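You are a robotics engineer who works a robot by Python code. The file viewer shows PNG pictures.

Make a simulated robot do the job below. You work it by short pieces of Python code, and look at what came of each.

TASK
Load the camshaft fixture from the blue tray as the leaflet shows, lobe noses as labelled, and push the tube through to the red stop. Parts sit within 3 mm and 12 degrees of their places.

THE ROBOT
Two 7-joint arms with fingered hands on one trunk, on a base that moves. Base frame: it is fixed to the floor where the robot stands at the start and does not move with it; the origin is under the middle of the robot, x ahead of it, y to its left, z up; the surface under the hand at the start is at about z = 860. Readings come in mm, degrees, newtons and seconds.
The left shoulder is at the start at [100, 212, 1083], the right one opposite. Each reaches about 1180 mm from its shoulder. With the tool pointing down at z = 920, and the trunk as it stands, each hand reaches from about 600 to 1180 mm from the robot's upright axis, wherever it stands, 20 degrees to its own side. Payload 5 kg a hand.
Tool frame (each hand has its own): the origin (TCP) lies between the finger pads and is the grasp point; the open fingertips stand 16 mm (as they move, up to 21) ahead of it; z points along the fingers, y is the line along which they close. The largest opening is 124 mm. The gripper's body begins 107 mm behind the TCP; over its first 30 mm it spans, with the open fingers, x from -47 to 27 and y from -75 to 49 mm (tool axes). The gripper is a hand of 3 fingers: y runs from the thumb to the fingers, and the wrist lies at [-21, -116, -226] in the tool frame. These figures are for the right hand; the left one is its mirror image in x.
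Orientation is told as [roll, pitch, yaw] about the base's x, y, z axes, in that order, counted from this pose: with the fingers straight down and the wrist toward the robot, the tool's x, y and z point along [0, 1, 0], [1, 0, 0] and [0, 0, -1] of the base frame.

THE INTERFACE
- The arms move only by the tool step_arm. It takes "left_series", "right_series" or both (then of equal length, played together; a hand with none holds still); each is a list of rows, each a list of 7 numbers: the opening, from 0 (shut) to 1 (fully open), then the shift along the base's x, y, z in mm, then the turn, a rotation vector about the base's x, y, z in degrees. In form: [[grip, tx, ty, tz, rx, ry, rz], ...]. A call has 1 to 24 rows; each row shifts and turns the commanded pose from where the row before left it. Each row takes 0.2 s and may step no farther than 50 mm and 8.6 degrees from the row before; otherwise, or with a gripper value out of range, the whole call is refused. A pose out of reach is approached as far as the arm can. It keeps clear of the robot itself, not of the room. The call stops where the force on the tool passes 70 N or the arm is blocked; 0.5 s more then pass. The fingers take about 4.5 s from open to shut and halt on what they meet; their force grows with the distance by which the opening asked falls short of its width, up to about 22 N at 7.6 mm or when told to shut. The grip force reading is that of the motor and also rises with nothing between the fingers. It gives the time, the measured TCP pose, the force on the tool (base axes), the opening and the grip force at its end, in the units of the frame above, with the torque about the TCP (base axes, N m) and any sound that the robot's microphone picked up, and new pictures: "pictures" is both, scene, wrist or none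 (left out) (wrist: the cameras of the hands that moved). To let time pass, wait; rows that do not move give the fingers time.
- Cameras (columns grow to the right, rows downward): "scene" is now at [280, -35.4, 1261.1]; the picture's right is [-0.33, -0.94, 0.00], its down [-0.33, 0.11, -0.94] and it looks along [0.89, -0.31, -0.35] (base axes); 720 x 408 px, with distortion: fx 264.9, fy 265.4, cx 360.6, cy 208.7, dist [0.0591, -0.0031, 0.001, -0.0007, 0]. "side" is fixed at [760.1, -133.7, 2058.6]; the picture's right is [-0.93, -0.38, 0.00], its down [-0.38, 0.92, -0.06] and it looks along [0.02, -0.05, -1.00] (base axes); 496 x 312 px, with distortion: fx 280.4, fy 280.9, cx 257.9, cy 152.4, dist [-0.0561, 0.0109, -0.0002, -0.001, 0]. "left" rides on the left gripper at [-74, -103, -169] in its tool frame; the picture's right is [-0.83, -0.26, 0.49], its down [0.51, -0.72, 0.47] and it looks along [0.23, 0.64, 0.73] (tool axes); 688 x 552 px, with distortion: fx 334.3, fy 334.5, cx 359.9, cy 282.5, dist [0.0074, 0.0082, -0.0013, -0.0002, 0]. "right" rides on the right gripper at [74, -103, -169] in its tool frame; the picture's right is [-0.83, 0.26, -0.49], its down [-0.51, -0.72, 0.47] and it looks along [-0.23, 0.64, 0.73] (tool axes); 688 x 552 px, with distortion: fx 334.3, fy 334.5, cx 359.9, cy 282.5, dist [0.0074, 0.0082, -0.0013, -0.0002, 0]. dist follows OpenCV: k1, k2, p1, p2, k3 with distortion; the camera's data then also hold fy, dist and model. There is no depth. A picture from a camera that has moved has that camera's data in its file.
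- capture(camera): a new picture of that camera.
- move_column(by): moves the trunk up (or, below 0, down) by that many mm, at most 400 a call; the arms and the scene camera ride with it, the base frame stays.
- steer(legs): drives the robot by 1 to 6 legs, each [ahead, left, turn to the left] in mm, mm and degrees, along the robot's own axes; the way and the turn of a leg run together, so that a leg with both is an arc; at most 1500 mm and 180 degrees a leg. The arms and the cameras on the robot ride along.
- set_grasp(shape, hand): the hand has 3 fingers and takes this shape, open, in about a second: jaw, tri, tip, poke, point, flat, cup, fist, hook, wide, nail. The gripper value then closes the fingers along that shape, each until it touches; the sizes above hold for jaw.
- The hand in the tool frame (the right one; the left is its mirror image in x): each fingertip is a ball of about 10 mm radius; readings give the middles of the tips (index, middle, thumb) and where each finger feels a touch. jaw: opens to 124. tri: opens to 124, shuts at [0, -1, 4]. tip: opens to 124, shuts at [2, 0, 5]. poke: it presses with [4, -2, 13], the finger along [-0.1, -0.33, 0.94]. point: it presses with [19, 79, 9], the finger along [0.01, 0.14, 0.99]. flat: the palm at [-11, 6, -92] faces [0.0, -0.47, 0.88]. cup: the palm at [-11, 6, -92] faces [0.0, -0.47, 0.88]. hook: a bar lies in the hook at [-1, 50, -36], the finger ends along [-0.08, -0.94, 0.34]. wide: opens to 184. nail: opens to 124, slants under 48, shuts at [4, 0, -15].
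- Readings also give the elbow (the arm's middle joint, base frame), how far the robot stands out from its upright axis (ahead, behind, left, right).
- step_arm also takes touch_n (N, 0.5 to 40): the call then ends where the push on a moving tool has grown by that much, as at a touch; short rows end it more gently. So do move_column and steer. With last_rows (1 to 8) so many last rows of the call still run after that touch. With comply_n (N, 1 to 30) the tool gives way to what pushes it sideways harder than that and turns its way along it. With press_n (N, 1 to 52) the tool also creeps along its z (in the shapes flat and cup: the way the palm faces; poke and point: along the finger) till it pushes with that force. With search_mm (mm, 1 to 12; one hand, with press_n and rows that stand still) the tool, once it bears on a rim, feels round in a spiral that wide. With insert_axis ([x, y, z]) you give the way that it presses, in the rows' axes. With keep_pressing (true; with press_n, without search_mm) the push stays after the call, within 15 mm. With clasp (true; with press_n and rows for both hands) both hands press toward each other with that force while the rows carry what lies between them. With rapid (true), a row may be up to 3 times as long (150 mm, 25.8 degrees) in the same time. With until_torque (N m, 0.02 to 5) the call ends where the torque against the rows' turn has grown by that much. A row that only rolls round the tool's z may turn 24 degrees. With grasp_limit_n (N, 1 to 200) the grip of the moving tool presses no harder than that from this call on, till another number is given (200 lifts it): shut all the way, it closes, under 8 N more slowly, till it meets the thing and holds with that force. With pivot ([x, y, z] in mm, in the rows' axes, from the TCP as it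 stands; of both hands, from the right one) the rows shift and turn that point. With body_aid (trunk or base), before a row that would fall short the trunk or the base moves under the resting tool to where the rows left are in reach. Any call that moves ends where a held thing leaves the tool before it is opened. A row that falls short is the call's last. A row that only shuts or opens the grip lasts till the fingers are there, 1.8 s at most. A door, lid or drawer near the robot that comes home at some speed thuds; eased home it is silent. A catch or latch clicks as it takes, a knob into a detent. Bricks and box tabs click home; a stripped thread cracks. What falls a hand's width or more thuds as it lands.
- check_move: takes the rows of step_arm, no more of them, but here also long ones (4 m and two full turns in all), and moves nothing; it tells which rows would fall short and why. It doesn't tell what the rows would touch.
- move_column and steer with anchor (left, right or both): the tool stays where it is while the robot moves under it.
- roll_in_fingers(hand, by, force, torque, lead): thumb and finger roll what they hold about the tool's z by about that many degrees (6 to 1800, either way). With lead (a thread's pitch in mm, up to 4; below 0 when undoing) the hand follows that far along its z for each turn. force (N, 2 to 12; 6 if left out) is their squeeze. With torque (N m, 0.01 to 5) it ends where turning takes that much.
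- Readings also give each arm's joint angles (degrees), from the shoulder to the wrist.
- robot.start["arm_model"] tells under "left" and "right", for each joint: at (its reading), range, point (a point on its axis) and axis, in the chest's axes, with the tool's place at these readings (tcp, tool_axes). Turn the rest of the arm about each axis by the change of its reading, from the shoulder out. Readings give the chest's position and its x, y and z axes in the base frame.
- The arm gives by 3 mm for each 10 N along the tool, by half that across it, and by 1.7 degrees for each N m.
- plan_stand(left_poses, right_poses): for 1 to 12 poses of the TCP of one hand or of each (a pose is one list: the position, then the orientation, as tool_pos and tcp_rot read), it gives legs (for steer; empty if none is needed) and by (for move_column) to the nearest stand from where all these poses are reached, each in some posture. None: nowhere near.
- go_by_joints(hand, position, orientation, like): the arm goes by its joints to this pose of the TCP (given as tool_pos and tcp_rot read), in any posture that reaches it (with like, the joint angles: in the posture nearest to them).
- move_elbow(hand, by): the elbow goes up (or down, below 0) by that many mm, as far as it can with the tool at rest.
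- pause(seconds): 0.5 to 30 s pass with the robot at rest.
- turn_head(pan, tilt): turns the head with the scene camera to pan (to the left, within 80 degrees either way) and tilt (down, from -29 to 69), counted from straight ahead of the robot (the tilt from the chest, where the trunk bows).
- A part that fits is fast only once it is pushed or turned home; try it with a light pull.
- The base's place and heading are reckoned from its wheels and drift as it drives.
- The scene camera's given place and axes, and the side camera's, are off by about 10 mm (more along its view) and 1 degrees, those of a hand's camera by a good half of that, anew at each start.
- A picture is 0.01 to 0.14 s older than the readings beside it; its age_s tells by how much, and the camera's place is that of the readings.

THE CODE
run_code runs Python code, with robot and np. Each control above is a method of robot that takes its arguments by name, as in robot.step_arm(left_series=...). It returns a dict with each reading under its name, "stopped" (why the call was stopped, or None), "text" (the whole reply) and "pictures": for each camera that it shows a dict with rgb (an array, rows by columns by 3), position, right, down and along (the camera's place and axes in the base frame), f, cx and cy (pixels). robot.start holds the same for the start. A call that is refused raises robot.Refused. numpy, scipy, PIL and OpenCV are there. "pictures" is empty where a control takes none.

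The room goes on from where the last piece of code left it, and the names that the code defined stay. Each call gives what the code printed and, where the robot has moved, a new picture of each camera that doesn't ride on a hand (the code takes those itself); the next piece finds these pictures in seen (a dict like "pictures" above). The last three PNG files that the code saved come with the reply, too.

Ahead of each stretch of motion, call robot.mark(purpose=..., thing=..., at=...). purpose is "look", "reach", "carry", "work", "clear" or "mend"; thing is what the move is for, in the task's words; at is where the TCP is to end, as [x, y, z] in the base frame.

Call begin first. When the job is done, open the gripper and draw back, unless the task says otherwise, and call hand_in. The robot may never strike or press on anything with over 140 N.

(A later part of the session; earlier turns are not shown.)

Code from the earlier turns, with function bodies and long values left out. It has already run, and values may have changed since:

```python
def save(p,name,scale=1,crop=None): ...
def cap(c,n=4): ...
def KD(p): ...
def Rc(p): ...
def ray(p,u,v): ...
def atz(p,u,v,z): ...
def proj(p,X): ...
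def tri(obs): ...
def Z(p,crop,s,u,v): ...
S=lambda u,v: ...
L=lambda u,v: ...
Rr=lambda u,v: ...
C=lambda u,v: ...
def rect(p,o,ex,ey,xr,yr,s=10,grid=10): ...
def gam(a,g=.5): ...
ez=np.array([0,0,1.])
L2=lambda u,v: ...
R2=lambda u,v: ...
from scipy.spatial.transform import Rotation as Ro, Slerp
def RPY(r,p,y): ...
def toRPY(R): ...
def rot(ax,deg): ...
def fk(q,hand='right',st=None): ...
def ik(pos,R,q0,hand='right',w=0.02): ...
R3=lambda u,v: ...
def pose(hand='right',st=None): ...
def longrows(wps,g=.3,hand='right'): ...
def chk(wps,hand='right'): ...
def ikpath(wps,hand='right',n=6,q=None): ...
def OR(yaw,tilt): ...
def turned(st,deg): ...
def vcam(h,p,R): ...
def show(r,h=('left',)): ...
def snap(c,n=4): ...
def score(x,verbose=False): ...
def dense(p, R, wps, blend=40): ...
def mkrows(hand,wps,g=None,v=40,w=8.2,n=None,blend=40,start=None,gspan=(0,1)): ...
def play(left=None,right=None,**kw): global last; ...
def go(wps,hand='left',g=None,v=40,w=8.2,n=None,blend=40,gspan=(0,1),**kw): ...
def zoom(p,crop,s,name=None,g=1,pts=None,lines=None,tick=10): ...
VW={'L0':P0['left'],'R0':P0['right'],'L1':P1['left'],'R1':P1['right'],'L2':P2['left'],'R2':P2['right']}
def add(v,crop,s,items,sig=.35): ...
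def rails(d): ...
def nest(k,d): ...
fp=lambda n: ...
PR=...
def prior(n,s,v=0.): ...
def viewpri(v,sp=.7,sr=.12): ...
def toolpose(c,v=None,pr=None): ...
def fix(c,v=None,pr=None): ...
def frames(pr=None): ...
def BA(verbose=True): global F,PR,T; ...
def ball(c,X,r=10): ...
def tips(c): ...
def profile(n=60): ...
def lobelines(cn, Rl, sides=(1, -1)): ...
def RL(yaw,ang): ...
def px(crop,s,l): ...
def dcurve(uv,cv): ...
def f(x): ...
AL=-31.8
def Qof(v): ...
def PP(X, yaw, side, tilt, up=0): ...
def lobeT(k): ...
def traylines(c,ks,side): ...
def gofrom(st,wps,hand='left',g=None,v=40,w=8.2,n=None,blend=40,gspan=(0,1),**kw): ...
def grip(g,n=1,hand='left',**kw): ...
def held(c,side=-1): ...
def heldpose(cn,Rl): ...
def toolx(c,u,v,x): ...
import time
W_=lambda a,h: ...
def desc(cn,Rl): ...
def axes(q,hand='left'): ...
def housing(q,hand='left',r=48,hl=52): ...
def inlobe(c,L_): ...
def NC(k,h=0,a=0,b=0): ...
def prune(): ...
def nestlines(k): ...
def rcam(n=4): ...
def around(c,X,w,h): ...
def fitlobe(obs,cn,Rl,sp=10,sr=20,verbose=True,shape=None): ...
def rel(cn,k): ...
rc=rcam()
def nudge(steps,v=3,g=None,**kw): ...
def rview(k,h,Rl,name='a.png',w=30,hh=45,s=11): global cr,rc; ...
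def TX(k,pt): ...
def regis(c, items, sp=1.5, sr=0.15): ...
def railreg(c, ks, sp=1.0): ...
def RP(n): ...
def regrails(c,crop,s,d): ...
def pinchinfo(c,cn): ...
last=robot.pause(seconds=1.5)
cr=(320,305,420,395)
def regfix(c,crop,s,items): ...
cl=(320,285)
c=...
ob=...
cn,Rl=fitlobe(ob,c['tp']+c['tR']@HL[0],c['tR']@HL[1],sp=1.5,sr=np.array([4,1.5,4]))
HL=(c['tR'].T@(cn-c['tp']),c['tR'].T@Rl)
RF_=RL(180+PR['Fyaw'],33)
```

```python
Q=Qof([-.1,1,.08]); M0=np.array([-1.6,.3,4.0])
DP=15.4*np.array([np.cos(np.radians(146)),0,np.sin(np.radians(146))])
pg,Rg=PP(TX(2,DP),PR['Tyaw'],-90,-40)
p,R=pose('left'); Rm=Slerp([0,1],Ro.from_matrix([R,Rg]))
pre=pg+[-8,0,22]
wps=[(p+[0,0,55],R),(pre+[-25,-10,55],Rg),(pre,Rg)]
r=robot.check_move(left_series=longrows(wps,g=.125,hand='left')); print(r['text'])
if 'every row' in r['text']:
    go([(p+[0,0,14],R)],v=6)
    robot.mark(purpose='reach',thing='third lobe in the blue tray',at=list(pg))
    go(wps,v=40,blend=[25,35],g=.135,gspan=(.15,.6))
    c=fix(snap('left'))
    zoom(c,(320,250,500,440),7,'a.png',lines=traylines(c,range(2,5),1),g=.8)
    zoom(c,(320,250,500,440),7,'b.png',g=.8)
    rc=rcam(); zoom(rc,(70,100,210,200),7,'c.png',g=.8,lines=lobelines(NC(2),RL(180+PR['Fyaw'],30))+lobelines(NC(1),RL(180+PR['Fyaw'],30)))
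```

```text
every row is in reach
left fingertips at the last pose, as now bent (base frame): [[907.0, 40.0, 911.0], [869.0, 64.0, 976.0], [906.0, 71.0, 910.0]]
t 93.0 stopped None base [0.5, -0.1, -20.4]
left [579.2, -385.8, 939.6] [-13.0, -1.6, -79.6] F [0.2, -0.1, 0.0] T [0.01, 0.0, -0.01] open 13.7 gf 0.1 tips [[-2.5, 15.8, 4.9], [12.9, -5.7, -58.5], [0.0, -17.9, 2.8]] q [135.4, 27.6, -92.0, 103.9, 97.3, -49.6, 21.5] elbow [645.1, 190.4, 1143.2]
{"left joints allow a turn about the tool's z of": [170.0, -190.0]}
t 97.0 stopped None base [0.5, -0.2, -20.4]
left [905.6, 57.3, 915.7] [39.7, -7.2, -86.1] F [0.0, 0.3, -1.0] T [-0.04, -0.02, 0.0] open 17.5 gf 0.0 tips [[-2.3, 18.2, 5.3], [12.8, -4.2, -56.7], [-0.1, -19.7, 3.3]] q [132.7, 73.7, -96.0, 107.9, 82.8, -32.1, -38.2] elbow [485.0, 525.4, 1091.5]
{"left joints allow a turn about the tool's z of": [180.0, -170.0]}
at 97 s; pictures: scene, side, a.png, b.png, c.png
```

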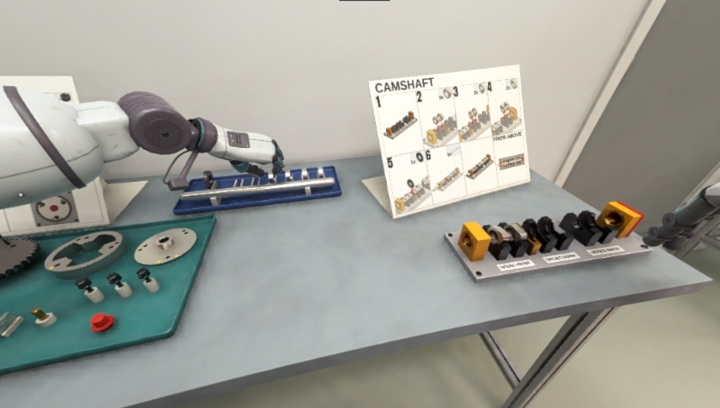

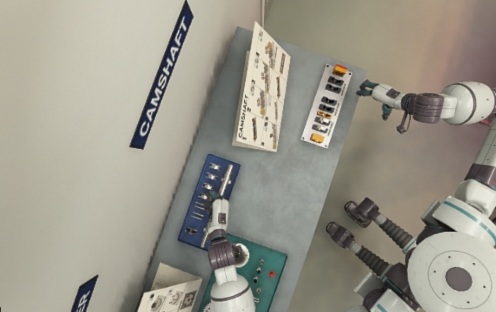

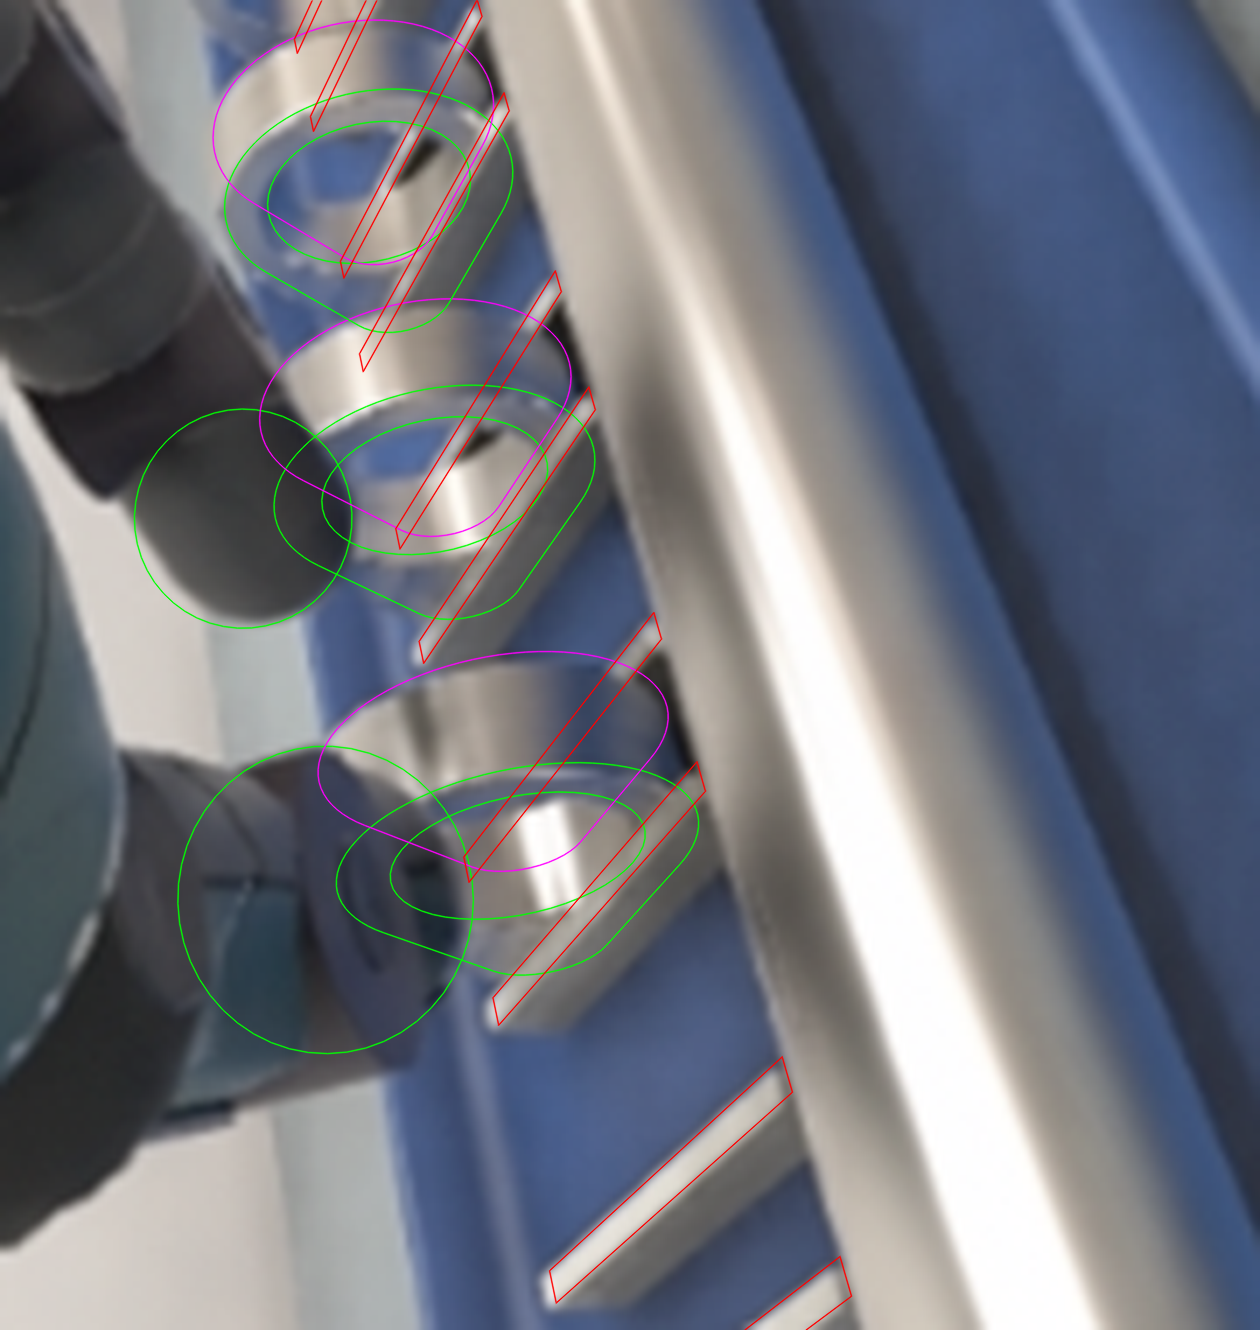

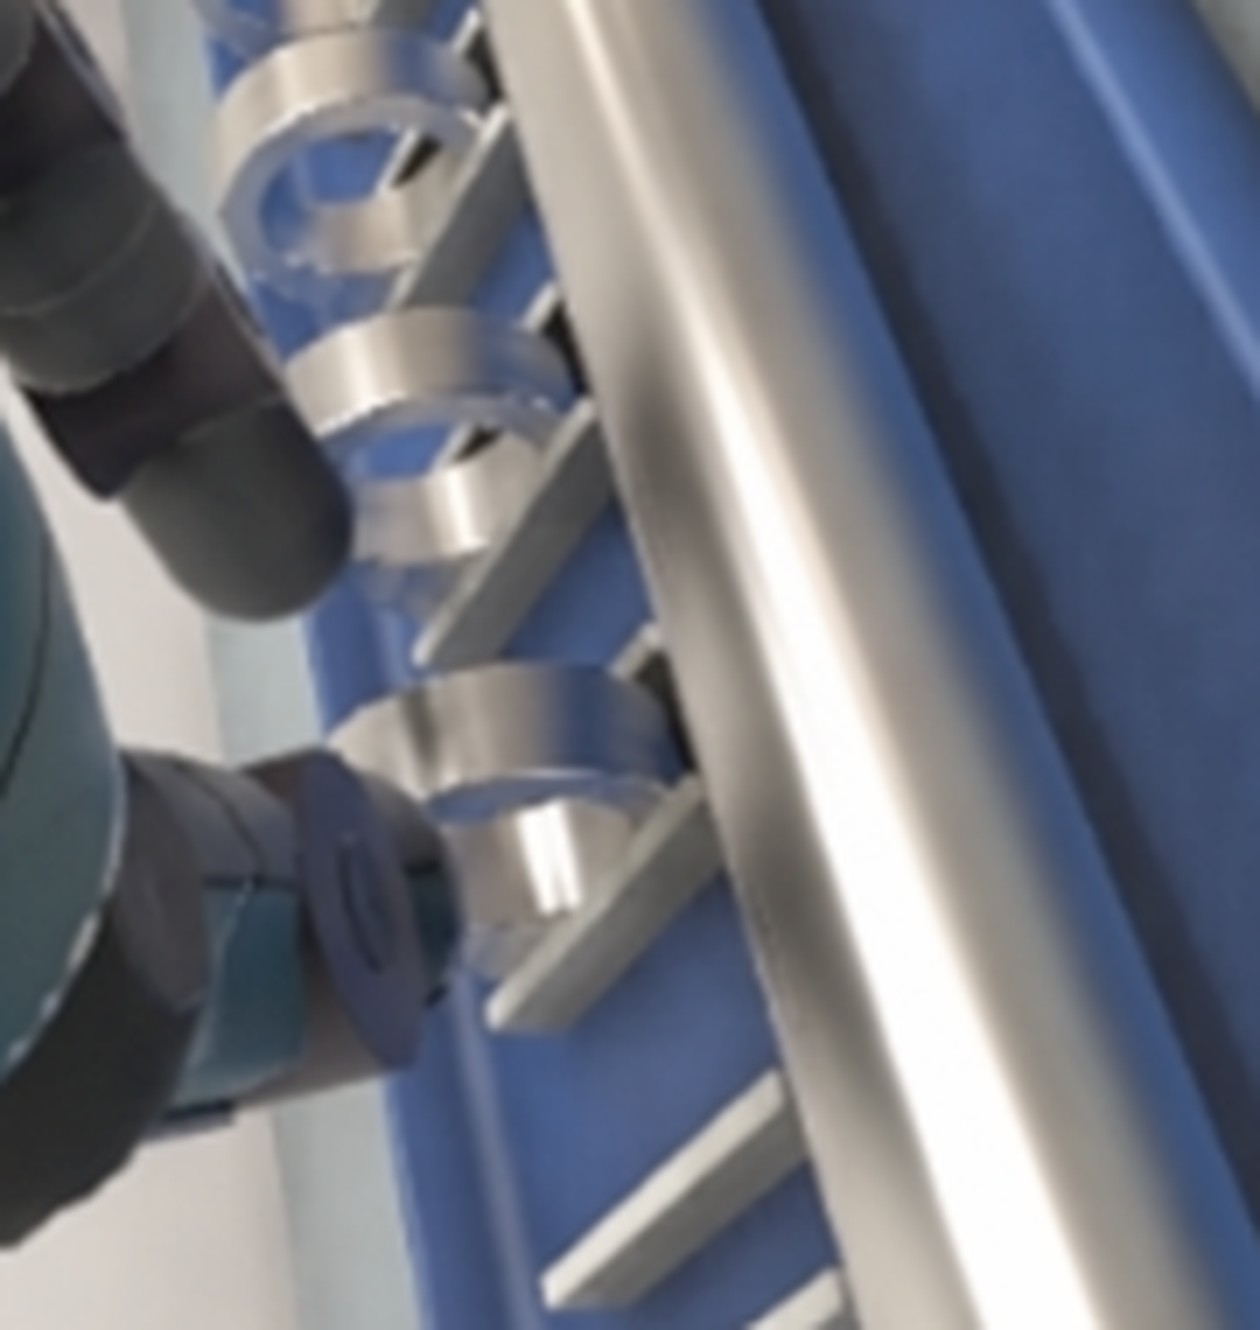

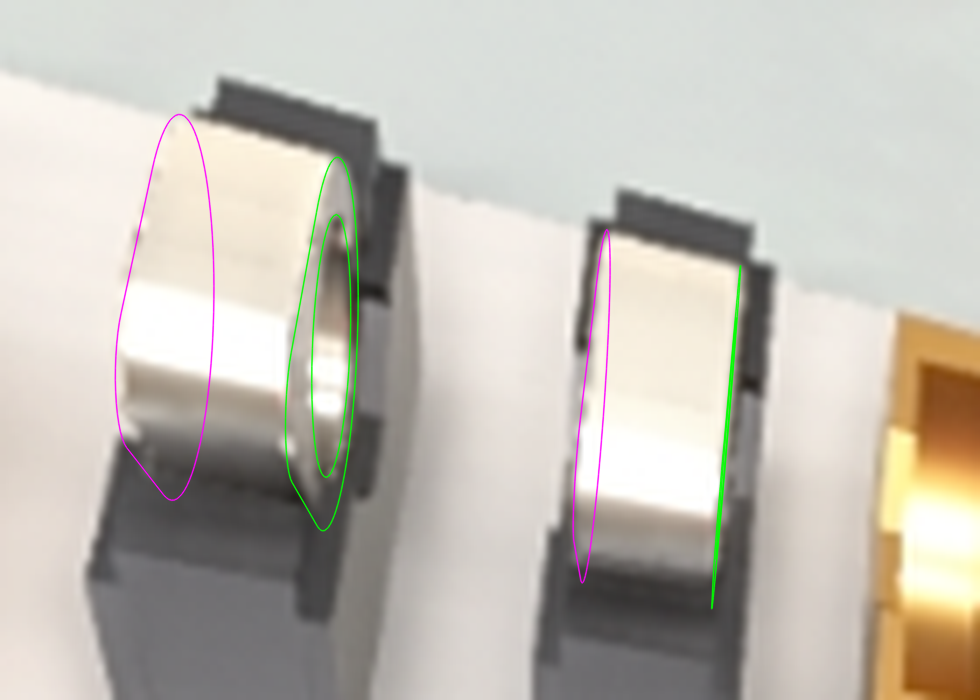

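```python
def rawsnap_of(c): return c
VW['L17']=snap('left'); viewpri('L17')
add('L16',(330,300),7,rails({'0+f':(393,21),'0-f':(422,139),'0+n':(27,174),'0-n':(38,293),'1+f':(481,364),'1-f':(517,512),'2+f':(590,801),'2-f':(641,997),'2-n':(131,1146)}))
add('L17',(320,250),7,rails({'1-f':(547,1294),'2+f':(491,1018),'3+f':(416,658),'2-n':(655,632),'3-n':(555,288),'4-n':(476,16),'4+n':(503,112),'3+n':(589,406),'1-n':(783,1081),'2+n':(698,783)}),.45)
prune(); BA(False); print({k:round(PR[k],2) for k in['Tx','Ty','Tz','Tyaw','Fx','Fy','Fz','Fyaw','left0','left1','left2','left3','left4','left5']})
RT=rot(ez,PR['Tyaw']); RFz=rot(ez,PR['Fyaw'])
c=fix(VW['L17'],'L17'); cl=(320,250); c16=fix(VW['L16'],'L16')
ob=[(c,'o',-1,px(cl,7,[(335,735),(380,700),(450,673),(530,661),(600,668),(650,690)])),(c,'o',1,px(cl,7,[(440,795),(500,778),(570,772),(640,780)])),(c,'b',1,px(cl,7,[(470,820),(550,800),(620,812),(560,912),(490,925)])),
(c16,'o',1,px((330,300),7,[(75,905),(130,857),(220,828),(320,815),(420,818),(520,835)])),(c16,'o',-1,px((330,300),7,[(100,1035),(170,998),(270,970),(380,961),(480,968),(570,978)])),(c16,'b',-1,px((330,300),7,[(140,1055),(200,1010),(300,985),(400,987),(436,1008),(390,1042),(270,1080),(170,1082)]))]
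cn,Rl=fitlobe(ob,lobeT(2),RL(PR['Tyaw'],AL),sp=1,sr=.3); print(RT.T@(cn-lobeT(2)))
dT=RT.T@(cn-lobeT(2))
def lobeT(k): return T(-4+dT[0],-k*PR['pit']+dT[1],9.2+dT[2])
pg,Rg=PP(TX(2,DP),PR['Tyaw'],-90,-40)
gofrom((c['tp'],c['tR']),[(pg,Rg)],v=7,touch_n=3); print(pg)
c=fix(snap('left'))
zoom(c,(300,240,480,430),7,'a.png',lines=traylines(c,range(2,5),1),g=.8)
zoom(c,(300,240,480,430),7,'b.png',g=.8)
```

```text
{'Tx': np.float64(928.36), 'Ty': np.float64(144.08), 'Tz': np.float64(871.46), 'Tyaw': np.float64(2.5), 'Fx': np.float64(585.79), 'Fy': np.float64(-386.11), 'Fz': np.float64(873.74), 'Fyaw': np.float64(2.43), 'left0': np.float64(4.79), 'left1': np.float64(3.03), 'left2': np.float64(5.65), 'left3': np.float64(0.46), 'left4': np.float64(0.01), 'left5': np.float64(0.1)}
d [-0.05  0.16 -0.06 -0.05  0.04 -0.12] sd [0.14 0.07 0.16 0.22 0.3  0.19] res px 0.21476020555788067
[-0.04  0.16 -0.06]
t 98.7 stopped None base [0.5, -0.2, -20.4]
left [913.6, 56.1, 891.9] [40.1, -6.7, -86.0] F [-0.3, -0.6, -0.4] T [0.06, 0.0, 0.0] open 17.5 gf 0.1 tips [[-2.3, 18.2, 5.3], [12.8, -4.2, -56.7], [-0.1, -19.7, 3.3]] q [131.0, 72.7, -97.6, 106.6, 80.6, -29.4, -37.8] elbow [487.8, 521.6, 1087.8]
{"left joints allow a turn about the tool's z of": [190.0, -10.0]}
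[914.01  56.43 893.24]
at 99 s; pictures: scene, side, a.png, b.png
```

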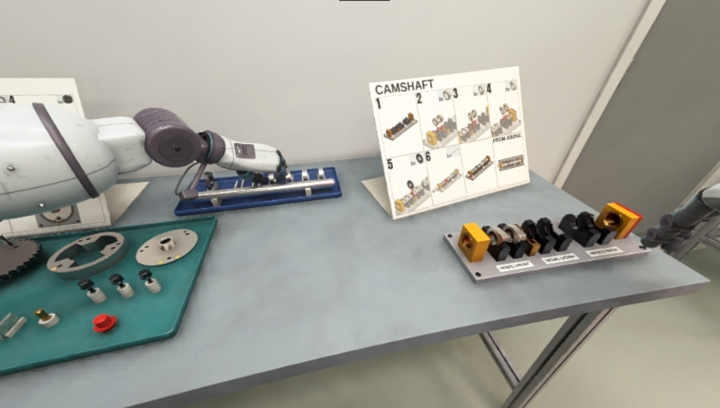

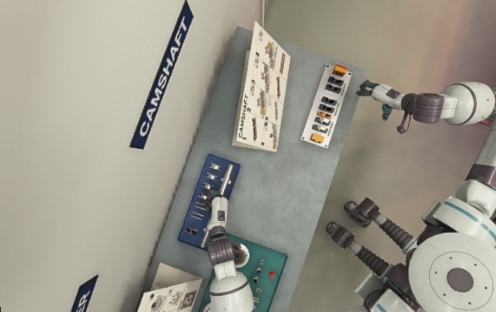

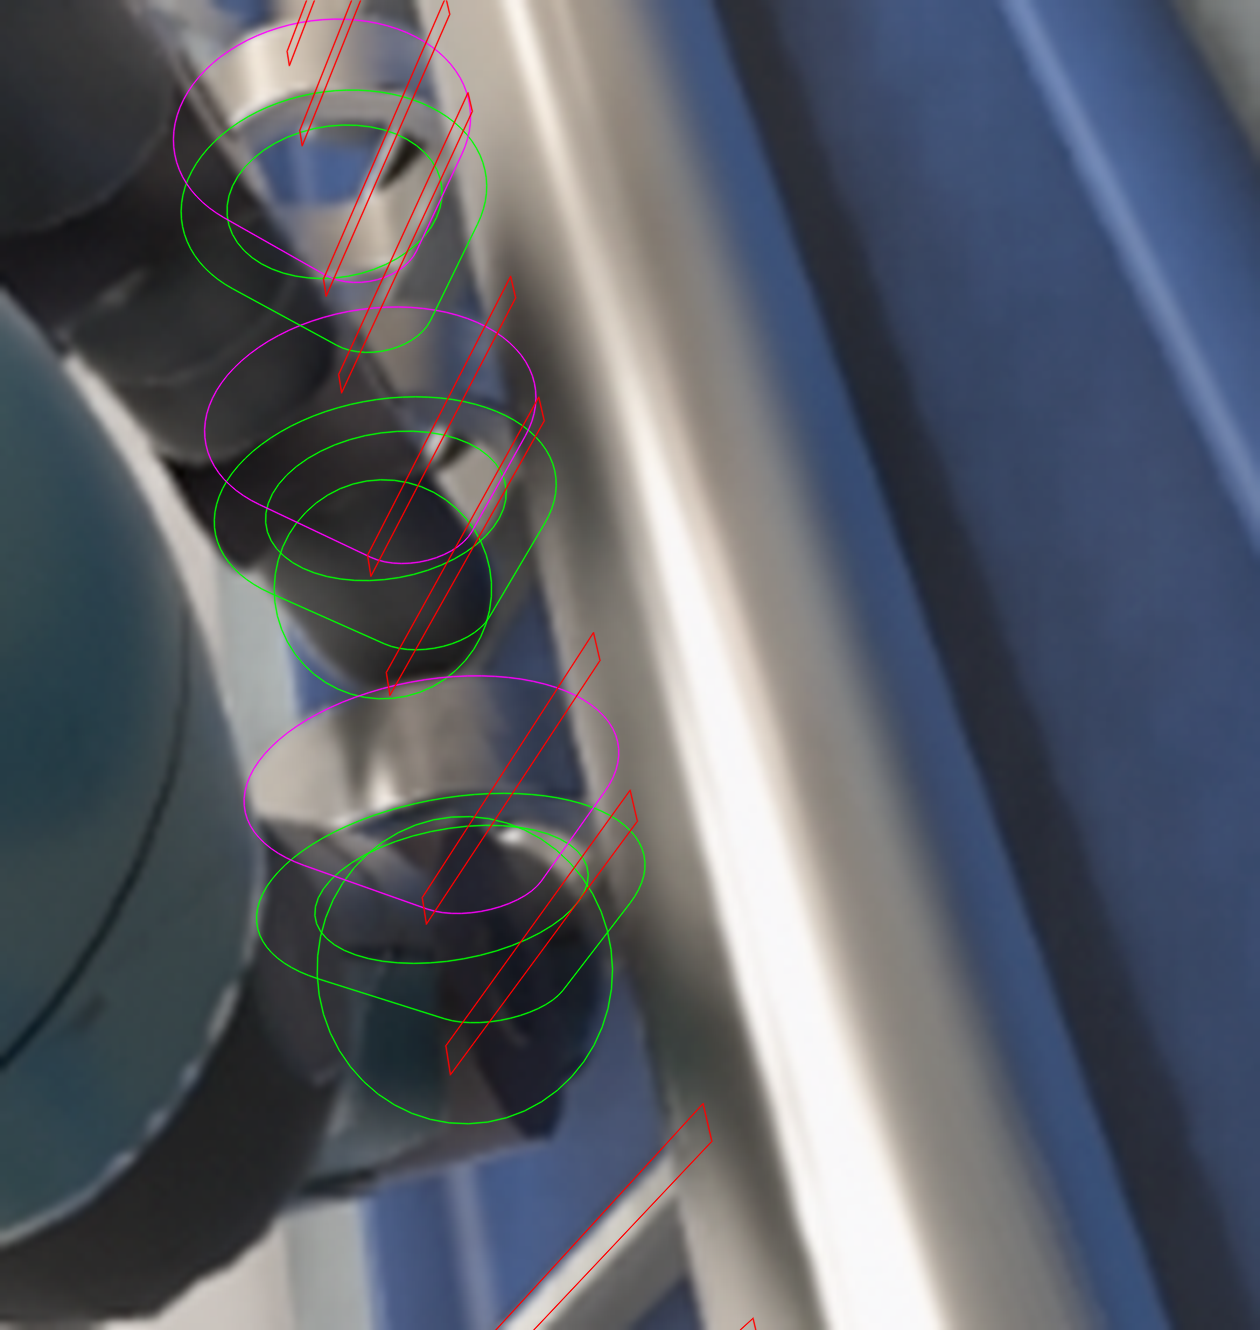

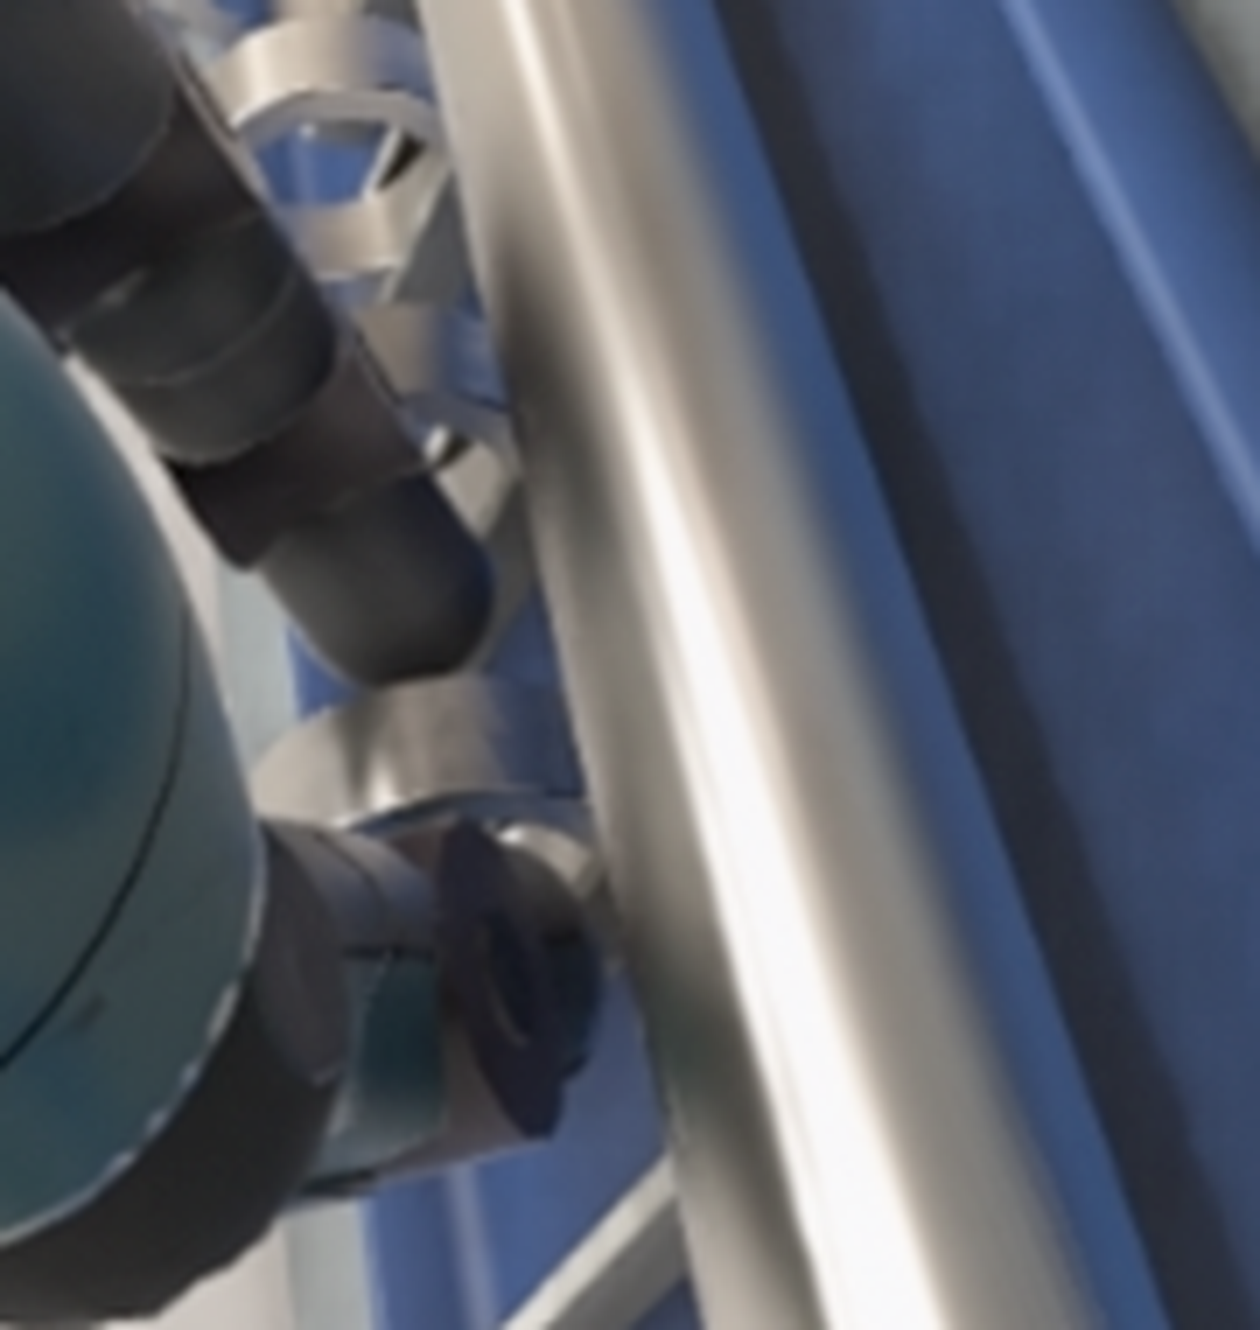

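```python
e=RT.T@(c['tp']+c['tR']@M0-lobeT(2)); r_=np.hypot(e[0],e[2]); print('pinch at',e,r_)
if 14.9<r_<16.1 and abs(e[1])<1.2:
    grip(.05,2); pinchinfo(c,lobeT(2))
    c['rgb']=snap('left')['rgb']
    zoom(c,(320,305,420,395),10,'a.png',g=.7,lines=lobelines(lobeT(2),RL(PR['Tyaw'],AL),(1,-1)))
```

```text
pinch at [-13.25  -0.44   6.63] 14.81514600529191
at 99 s; pictures: none, as the robot has not moved
```

```python
play([[.135,-.2,.2,1.0,0,0,0],[.05,0,0,0,0,0,0],[.05,0,0,0,0,0,0]])
c=fix(snap('left')); pinchinfo(c,lobeT(2))
cl=(320,305,420,395)
save(np.hstack([zoom(c,cl,7,g=.7),zoom(c,cl,7,g=.7,lines=lobelines(lobeT(2),RL(PR['Tyaw'],AL),(1,-1)))]),'a.png')
```

```text
t 100.2 stopped None base [0.5, -0.1, -20.4]
left [913.5, 56.2, 892.3] [40.1, -6.8, -86.0] F [-0.3, -0.4, -0.2] T [-0.04, 0.01, 0.0] open 9.1 gf 10.0 tips [[-3.3, 12.1, 5.2], [13.5, -3.7, -66.2], [0.0, -15.7, 2.6]] q [131.0, 72.7, -97.6, 106.6, 80.6, -29.4, -37.8] elbow [488.4, 520.7, 1090.9]
{'left_mean force': [-0.06, 0.22, 0.18], 'left_touch': [[-2.7, 5.8, 3.8], None, [-0.5, -6.1, 3.0]], 'right_mean force': [-0.13, 0.19, 0.24], "left joints allow a turn about the tool's z of": [190.0, -10.0]}
touch [-14.16  -5.9    7.08] touch-mid [ 0.6 -6.3 -1.4]
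touch [-13.3    6.18   7.7 ] touch-mid [-0.5  9.6  0.4]
at 100 s; pictures: scene, side, a.png
```

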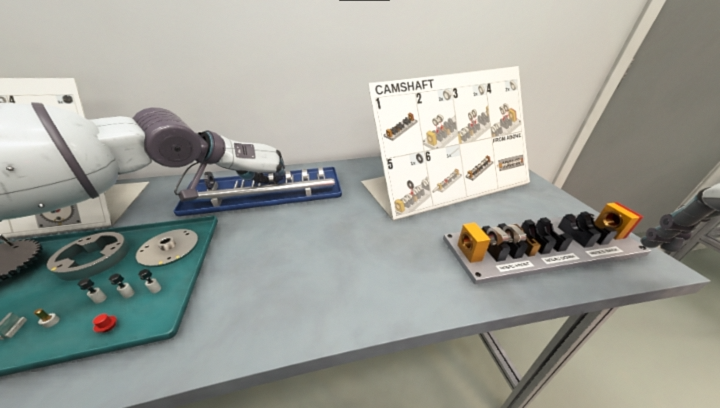

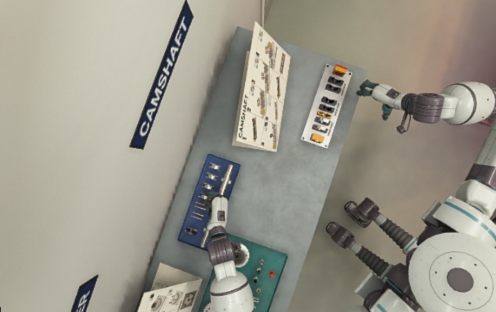

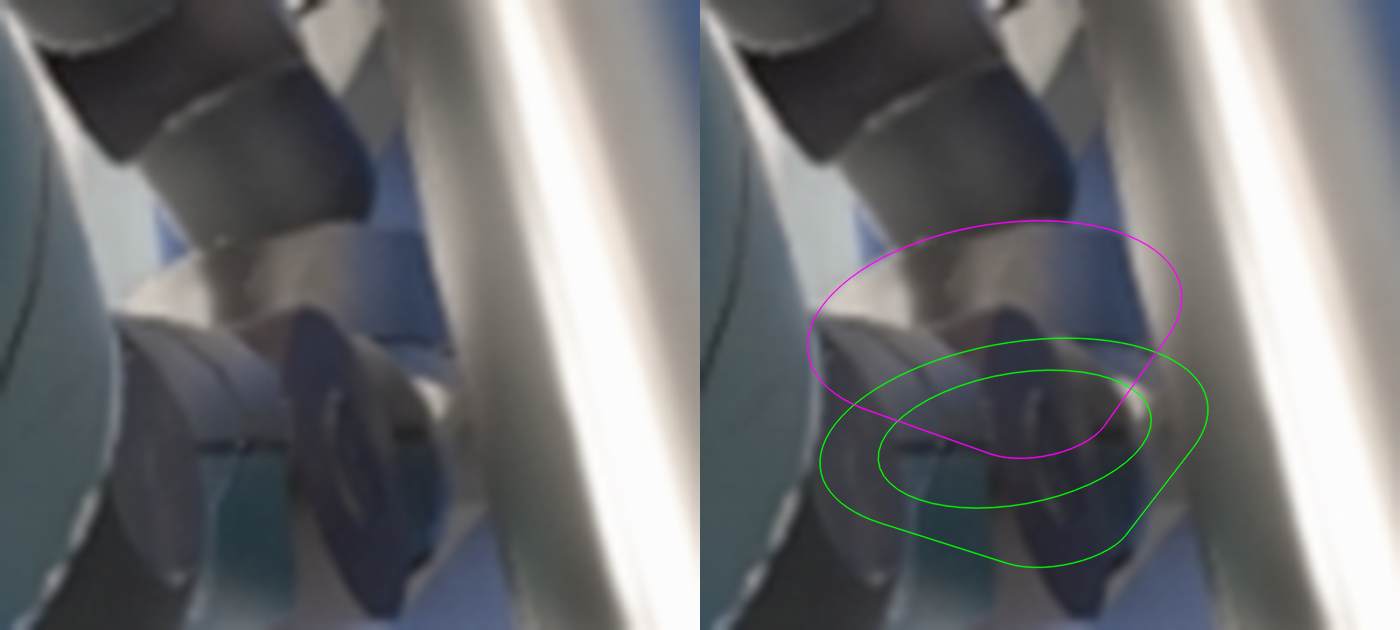

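```python
HL=(c['tR'].T@(lobeT(2)-c['tp']),c['tR'].T@RL(PR['Tyaw'],AL))
RD=RL(PR['Fyaw'],-90)
robot.mark(purpose='carry',thing='lobe into the far NOSES DOWN nest',at=list(heldpose(NC(4),RD)[0]))
p,R=pose('left'); go([(p+[0,0,13],R)],v=4)
time.sleep(1)
c=fix(snap('left'))
save(np.hstack([zoom(c,cl,7,g=.7),zoom(c,cl,7,g=.7,lines=held(c,1))]),'a.png')
```

```text
t 101.9 stopped None base [0.5, -0.2, -20.4]
left [911.9, 54.8, 904.4] [40.1, -6.8, -86.0] F [-0.2, -0.6, -1.0] T [0.0, 0.03, 0.0] open 8.0 gf 7.3 tips [[-3.3, 12.1, 5.2], [12.3, -3.4, -70.7], [0.0, -15.7, 2.6]] q [131.6, 72.8, -96.7, 106.8, 81.5, -30.7, -38.1] elbow [487.1, 522.5, 1090.3]
{'left_touch': [[-1.3, 5.1, 5.5], None, [-1.2, -6.7, 3.7]], "left joints allow a turn about the tool's z of": [180.0, -10.0]}
at 102 s; pictures: scene, side, a.png
```

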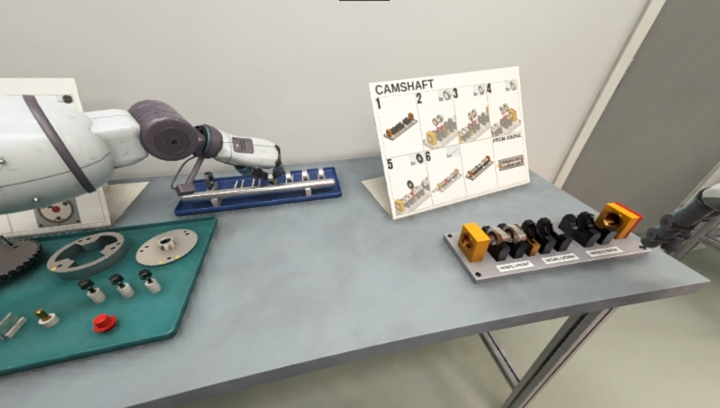

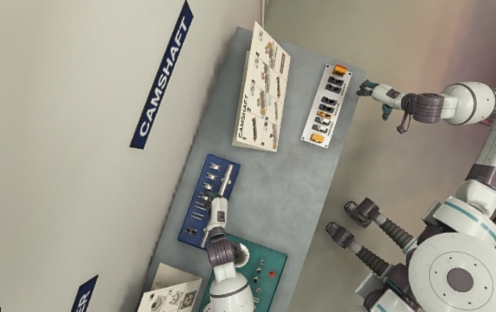

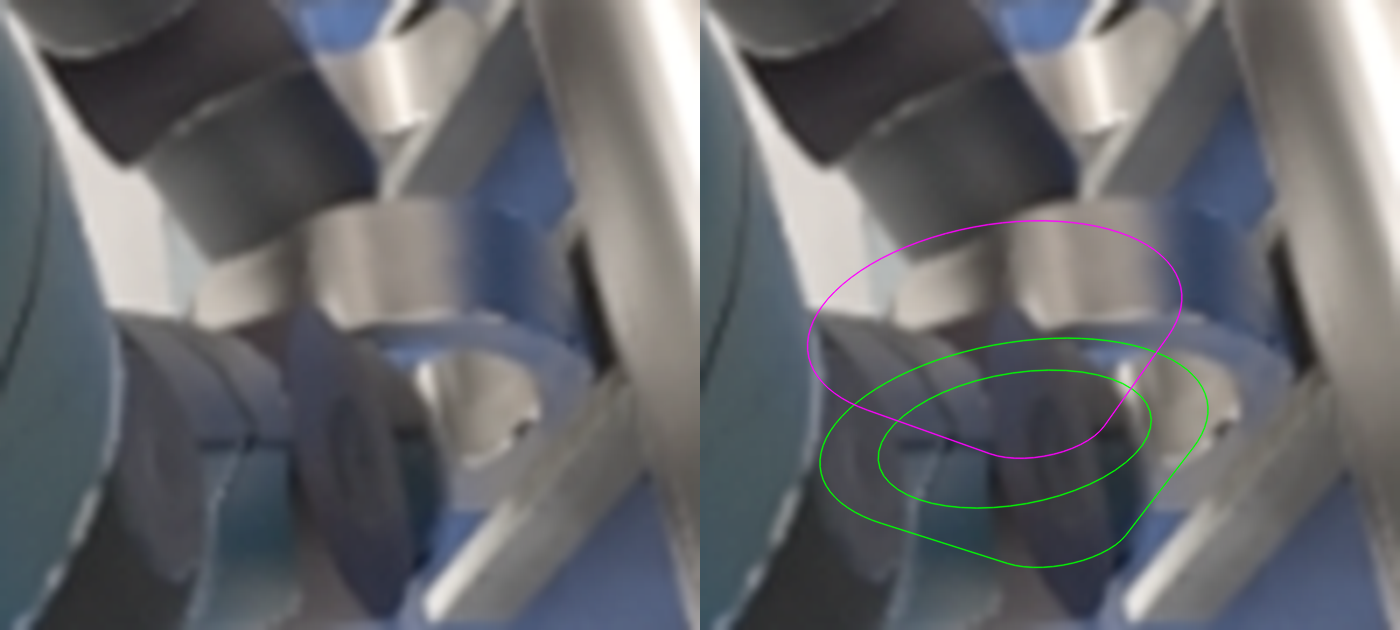

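```python
import inspect
c=snap('left')
c=fix(c) if 'tp' not in c else c
print(c.keys())
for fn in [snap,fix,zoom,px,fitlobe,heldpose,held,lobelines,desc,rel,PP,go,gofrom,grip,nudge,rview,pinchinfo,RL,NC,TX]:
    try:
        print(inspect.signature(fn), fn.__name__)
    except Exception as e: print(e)
print(HL, DP)
zoom(c,(320,305,420,395),7,'a.png')
```

```text
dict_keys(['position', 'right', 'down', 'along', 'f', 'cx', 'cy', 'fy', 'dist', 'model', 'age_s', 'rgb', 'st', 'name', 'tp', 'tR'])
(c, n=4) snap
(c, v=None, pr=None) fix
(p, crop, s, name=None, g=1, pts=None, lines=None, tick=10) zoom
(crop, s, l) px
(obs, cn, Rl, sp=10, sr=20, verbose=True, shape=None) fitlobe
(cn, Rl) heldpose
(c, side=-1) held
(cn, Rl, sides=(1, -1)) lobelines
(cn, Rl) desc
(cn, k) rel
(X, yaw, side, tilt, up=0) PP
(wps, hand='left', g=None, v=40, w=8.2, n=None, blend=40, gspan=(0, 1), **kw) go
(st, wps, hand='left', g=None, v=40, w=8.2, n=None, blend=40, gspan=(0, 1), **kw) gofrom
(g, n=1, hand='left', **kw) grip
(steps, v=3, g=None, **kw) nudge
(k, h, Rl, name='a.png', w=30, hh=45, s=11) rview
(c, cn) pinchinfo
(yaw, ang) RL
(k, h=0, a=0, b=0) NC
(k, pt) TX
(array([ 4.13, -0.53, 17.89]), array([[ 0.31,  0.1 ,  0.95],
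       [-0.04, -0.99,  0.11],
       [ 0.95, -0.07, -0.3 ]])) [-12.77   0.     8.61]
at 102 s; pictures: a.png
```

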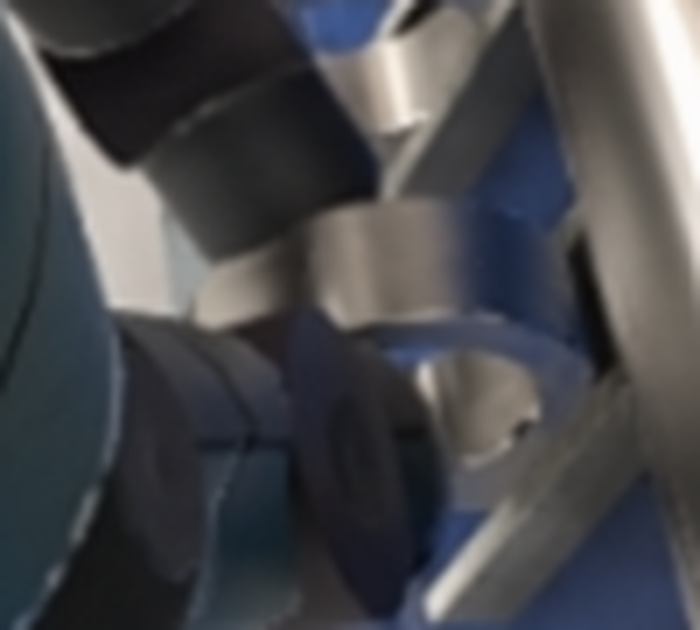

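```python
cr_=(320,305,420,395)
obs=[(c,'o',-1,px(cr_,7,[(195,300),(240,258),(320,210),(400,197),(490,210)])),
(c,'o',1,px(cr_,7,[(370,328),(450,322),(530,340),(585,385),(555,450),(490,502)])),
(c,'b',1,px(cr_,7,[(390,352),(470,352),(530,385),(535,420),(470,462)]))]
cn0=c['tp']+c['tR']@HL[0]; Rl0=c['tR']@HL[1]
print(cn0,Rl0); print(desc(cn0,Rl0))
try:
    r=fitlobe(obs,cn0,Rl0,sp=8,sr=25)
    print(r)
except Exception as e:
    print('err',e)
    obs2=[(a,b,s,u) for a,b,s,U in obs for u in U]
    r=fitlobe(obs2,cn0,Rl0,sp=8,sr=25); print(r)
```

```text
[927.06  55.48 893.28] [[ 0.85 -0.04  0.53]
 [ 0.04  1.    0.02]
 [-0.53  0.    0.85]]
centre [927.06  55.48 893.28] yaw 2.5 lean 0.0 nose -31.8 lowest 875.7
None
d [-3.61 -0.9  -7.21  4.14 -8.12 -1.33] sd [1.36 0.76 0.7  1.22 2.76 0.71] res px 0.3815505064307384
(array([923.44,  54.58, 886.07]), array([[ 0.92,  0.01,  0.4 ],
       [ 0.01,  1.  , -0.05],
       [-0.4 ,  0.05,  0.91]]))
at 102 s; pictures: none, as the robot has not moved
```

```python
cnA,RlA=r
piv=cn0+DP
def pivot(cn,Rl,piv,deg):
    Q=rot(Rl[:,1]*deg) if rot.__code__.co_argcount==1 else rot(Rl[:,1],deg)
    return piv+Q@(cn-piv),Q@Rl
cnB,RlB=pivot(cn0,Rl0,piv,30)
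desc(cnB,RlB)
zoom(c,(310,295,430,405),6,'a.png',g=0.7,lines=lobelines(cnA,RlA))
zoom(c,(310,295,430,405),6,'b.png',g=0.7,lines=lobelines(cnB,RlB))
zoom(c,(310,295,430,405),6,'c.png',g=0.6)
```

```text
centre [921.05  55.22 888.06] yaw 2.5 lean 0.0 nose -61.8 lowest 863.4
at 102 s; pictures: a.png, b.png, c.png
```

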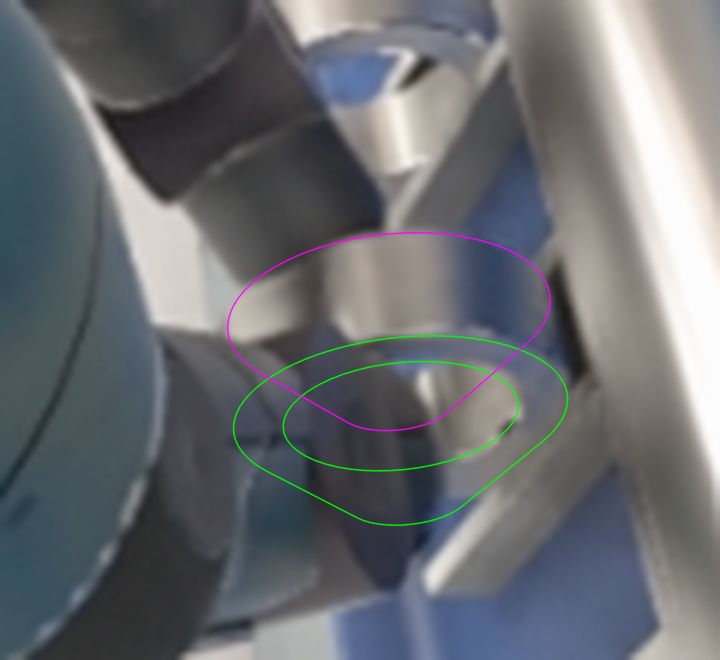

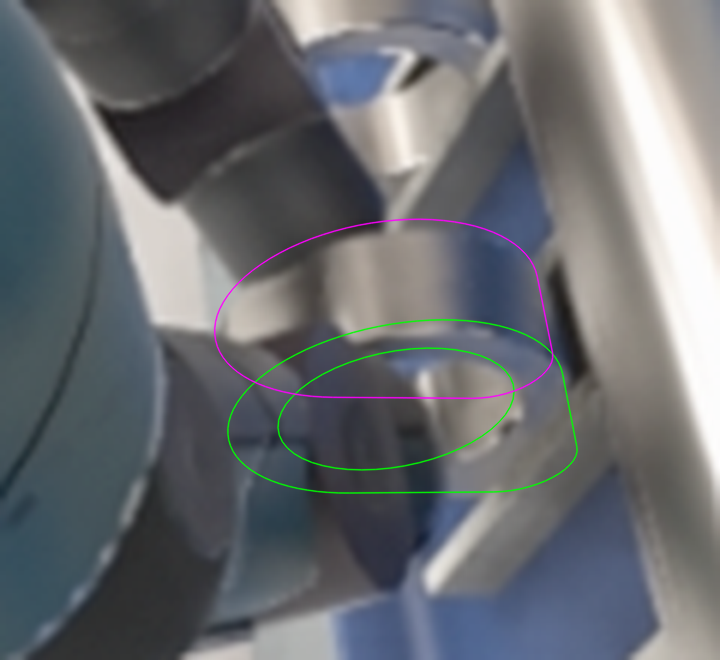

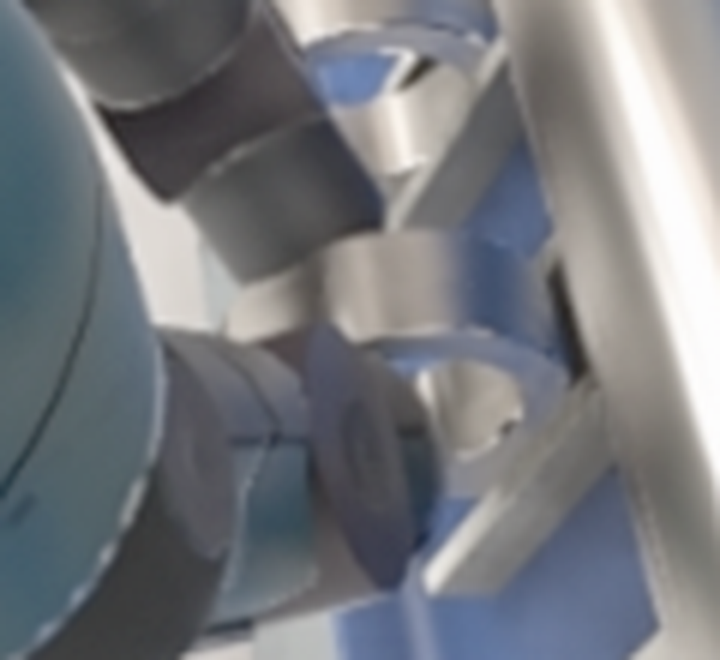

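```python
obs=[(c,'o',-1,px(cr_,7,[(195,300),(240,258),(320,210),(400,197),(490,210)])),
(c,'o',1,px(cr_,7,[(370,328),(450,322),(530,340),(585,385)])),
(c,'b',1,px(cr_,7,[(390,352),(470,352),(530,385),(535,420),(470,462)]))]
for dg in (0,15,30,45):
    cnB,RlB=pivot(cn0,Rl0,piv,dg)
    r=fitlobe(obs,cnB,RlB,sp=2,sr=5); desc(*r); print(pinchinfo(c,r[0]))
print(c['position'],c['along'])
print(last['text'][:1500])
im=seen['scene'] if 'scene' in seen else None
s_=snap('scene'); s_=fix(s_)
zoom(s_,around(s_,cn0,40,30) if False else tuple(int(v) for v in (*(proj(s_,cn0).ravel()[:2]-[30,25]),*(proj(s_,cn0).ravel()[:2]+[30,25]))),12,'a.png')
```

```text
d [-3.59 -0.82 -7.19  4.01  1.24 -0.69] sd [1.24 0.71 0.64 1.4  4.93 0.72] res px 0.4308142358332949
centre [923.47  54.67 886.09] yaw -0.2 lean 3.0 nose -33.1 lowest 867.8
touch [-8.38 -4.54 13.79] touch-mid [ 2.  -7.   0.3]
touch [-9.77  7.32 13.84] touch-mid [-1.2  9.   1.1]
None
d [-1.4  -0.46 -3.98  4.32 -0.77  0.29] sd [1.13 0.65 0.59 1.34 4.93 0.7 ] res px 0.4226708438682035
centre [922.99  54.9  886.29] yaw -0.4 lean 3.2 nose -46.1 lowest 864.5
touch [-7.92 -4.8  13.6 ] touch-mid [ 2.  -7.   0.3]
touch [-9.31  7.06 13.64] touch-mid [-1.2  9.   1.1]
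None
d [ 1.2   0.06 -1.44  4.34  0.81  1.41] sd [1.1  0.63 0.57 1.26 4.93 0.77] res px 0.4167626985024504
centre [922.24  55.28 886.62] yaw -0.7 lean 3.3 nose -62.7 lowest 861.5
touch [-7.19 -5.21 13.27] touch-mid [ 2.  -7.   0.3]
touch [-8.58  6.65 13.32] touch-mid [-1.2  9.   1.1]
None
d [ 4.31  0.56  0.08  4.51 -5.15  2.66] sd [1.2  0.67 0.6  1.1  5.57 0.82] res px 0.42549901686855496
centre [921.55  55.62 886.87] yaw -1.1 lean 3.8 nose -71.8 lowest 860.4
touch [-6.51 -5.57 13.02] touch-mid [ 2.  -7.   0.3]
touch [-7.9   6.29 13.06] touch-mid [-1.2  9.   1.1]
None
[746.79 153.2  972.12] [ 0.7  -0.63 -0.33]
clock: 101.9
left_tool_pos: [911.9, 54.8, 904.4]
left_tcp_rot: [40.1, -6.8, -86.0]
left_wrist_force: [-0.2, -0.6, -1.0]
left_ft_torque: [0.0, 0.03, 0.0]
left_opening: 8.0
left_grasp_force: 7.3
left_shape: tip
left_fingertips: [[-3.3, 12.1, 5.2], [12.3, -3.4, -70.7], [0.0, -15.7, 2.6]]
left_touch: [[-1.3, 5.1, 5.5], -, [-1.2, -6.7, 3.7]]
left_joint angles: [131.6, 72.8, -96.7, 106.8, 81.5, -30.7, -38.1]
left_elbow: [487.1, 522.5, 1090.3]
right_tool_pos: [432.2, -545.3, 955.7]
right_tcp_rot: [0.0, 3.0, -26.7]
right_wrist_force: [0.1, 0.7, 0.2]
right_ft_torque: [0.01, -0.01, 0.01]
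right_opening: 123.7
right_grasp_force: 0.2
right_shape: jaw
right_fingertips: [[9.2, 71.3, 4.2], [-16.1, 71.1, 5.6], [0.1, -72.2, 1.8]]
right_joint angles: [107.2, 82.2, -53.2, 133.2, -108.0, 85.4, -124.7]
right_elbow: [-55.1, -706.2, 1071.1]
left joints allow a turn about the tool's z of: [180.0, -10.0]
trunk travel left (down, up): [-267.0, 297.0]
robot x, y, heading: [0.5, -0.2, -20.4]
stands out: [858.0, 298.0, 740.0, 767.0]
chest position: [78.1, -29.5, 1091.6]
chest axes: [[0.7539, -0.2801, -0.5943], [0.3483, 0.9374, 0.0], [0.5571, -0.207, 0.8042]]
head pan, tilt: [10.0, 36.1]
Traceback (most recent call last):
  File "code69", line 10, in <module>
    s_=snap('scene'); s_=fix(s_)
                         ~~~^^^^
  File "code17", line 66, in fix
    pr=pr or PR; h=c['name']; p,R=toolpose(c,v,pr); t,M=CAMN[h]
                                  ~~~~~~~~^^^^^^^^
  File "code17", line 56, in toolpose
    p,R=pose(h,c['st'])
        ~~~~^^^^^^^^^^^
  File "code7", line 4, in pose
    return np.array(st[hand+'_tool_pos'],float),RPY(*st[hand+'_tcp_rot'])
                    ~~^^^^^^^^^^^^^^^^^^
KeyError: 'scene_tool_pos'
at 102 s; pictures: none, as the robot has not moved
```

```python
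p,R=pose('left')
robot.mark(purpose="carry",thing="lobe into the far NOSES DOWN nest",at=[float(v) for v in NC(4,16)])
go([(p+[0,0,10],R),(p+[0,-3,45],R)],v=9)
c=fix(snap('left'))
print(last['left_touch'],last['left_opening'],last['left_grasp_force'],last['left_tool_pos'])
zoom(c,(310,295,430,405),6,'c.png',g=0.6)
```

```text
t 104.0 stopped None base [0.5, -0.2, -20.4]
left [913.6, 53.2, 949.5] [40.1, -6.8, -86.0] F [0.3, -0.1, -0.9] T [-0.02, -0.01, -0.02] open 7.0 gf 5.3 tips [[-3.4, 13.7, 6.5], [12.2, -3.0, -69.8], [0.0, -15.7, 2.6]] q [133.7, 72.4, -93.7, 106.4, 84.4, -35.2, -39.2] elbow [488.7, 520.6, 1100.7]
{'left_touch': [[-2.0, 6.4, 5.1], None, [-1.1, -6.0, 4.0]], "left joints allow a turn about the tool's z of": [170.0, -170.0]}
[[-2.0, 6.4, 5.1], None, [-1.1, -6.0, 4.0]] 7.0 5.3 [913.6, 53.2, 949.5]
at 104 s; pictures: scene, side, c.png
```

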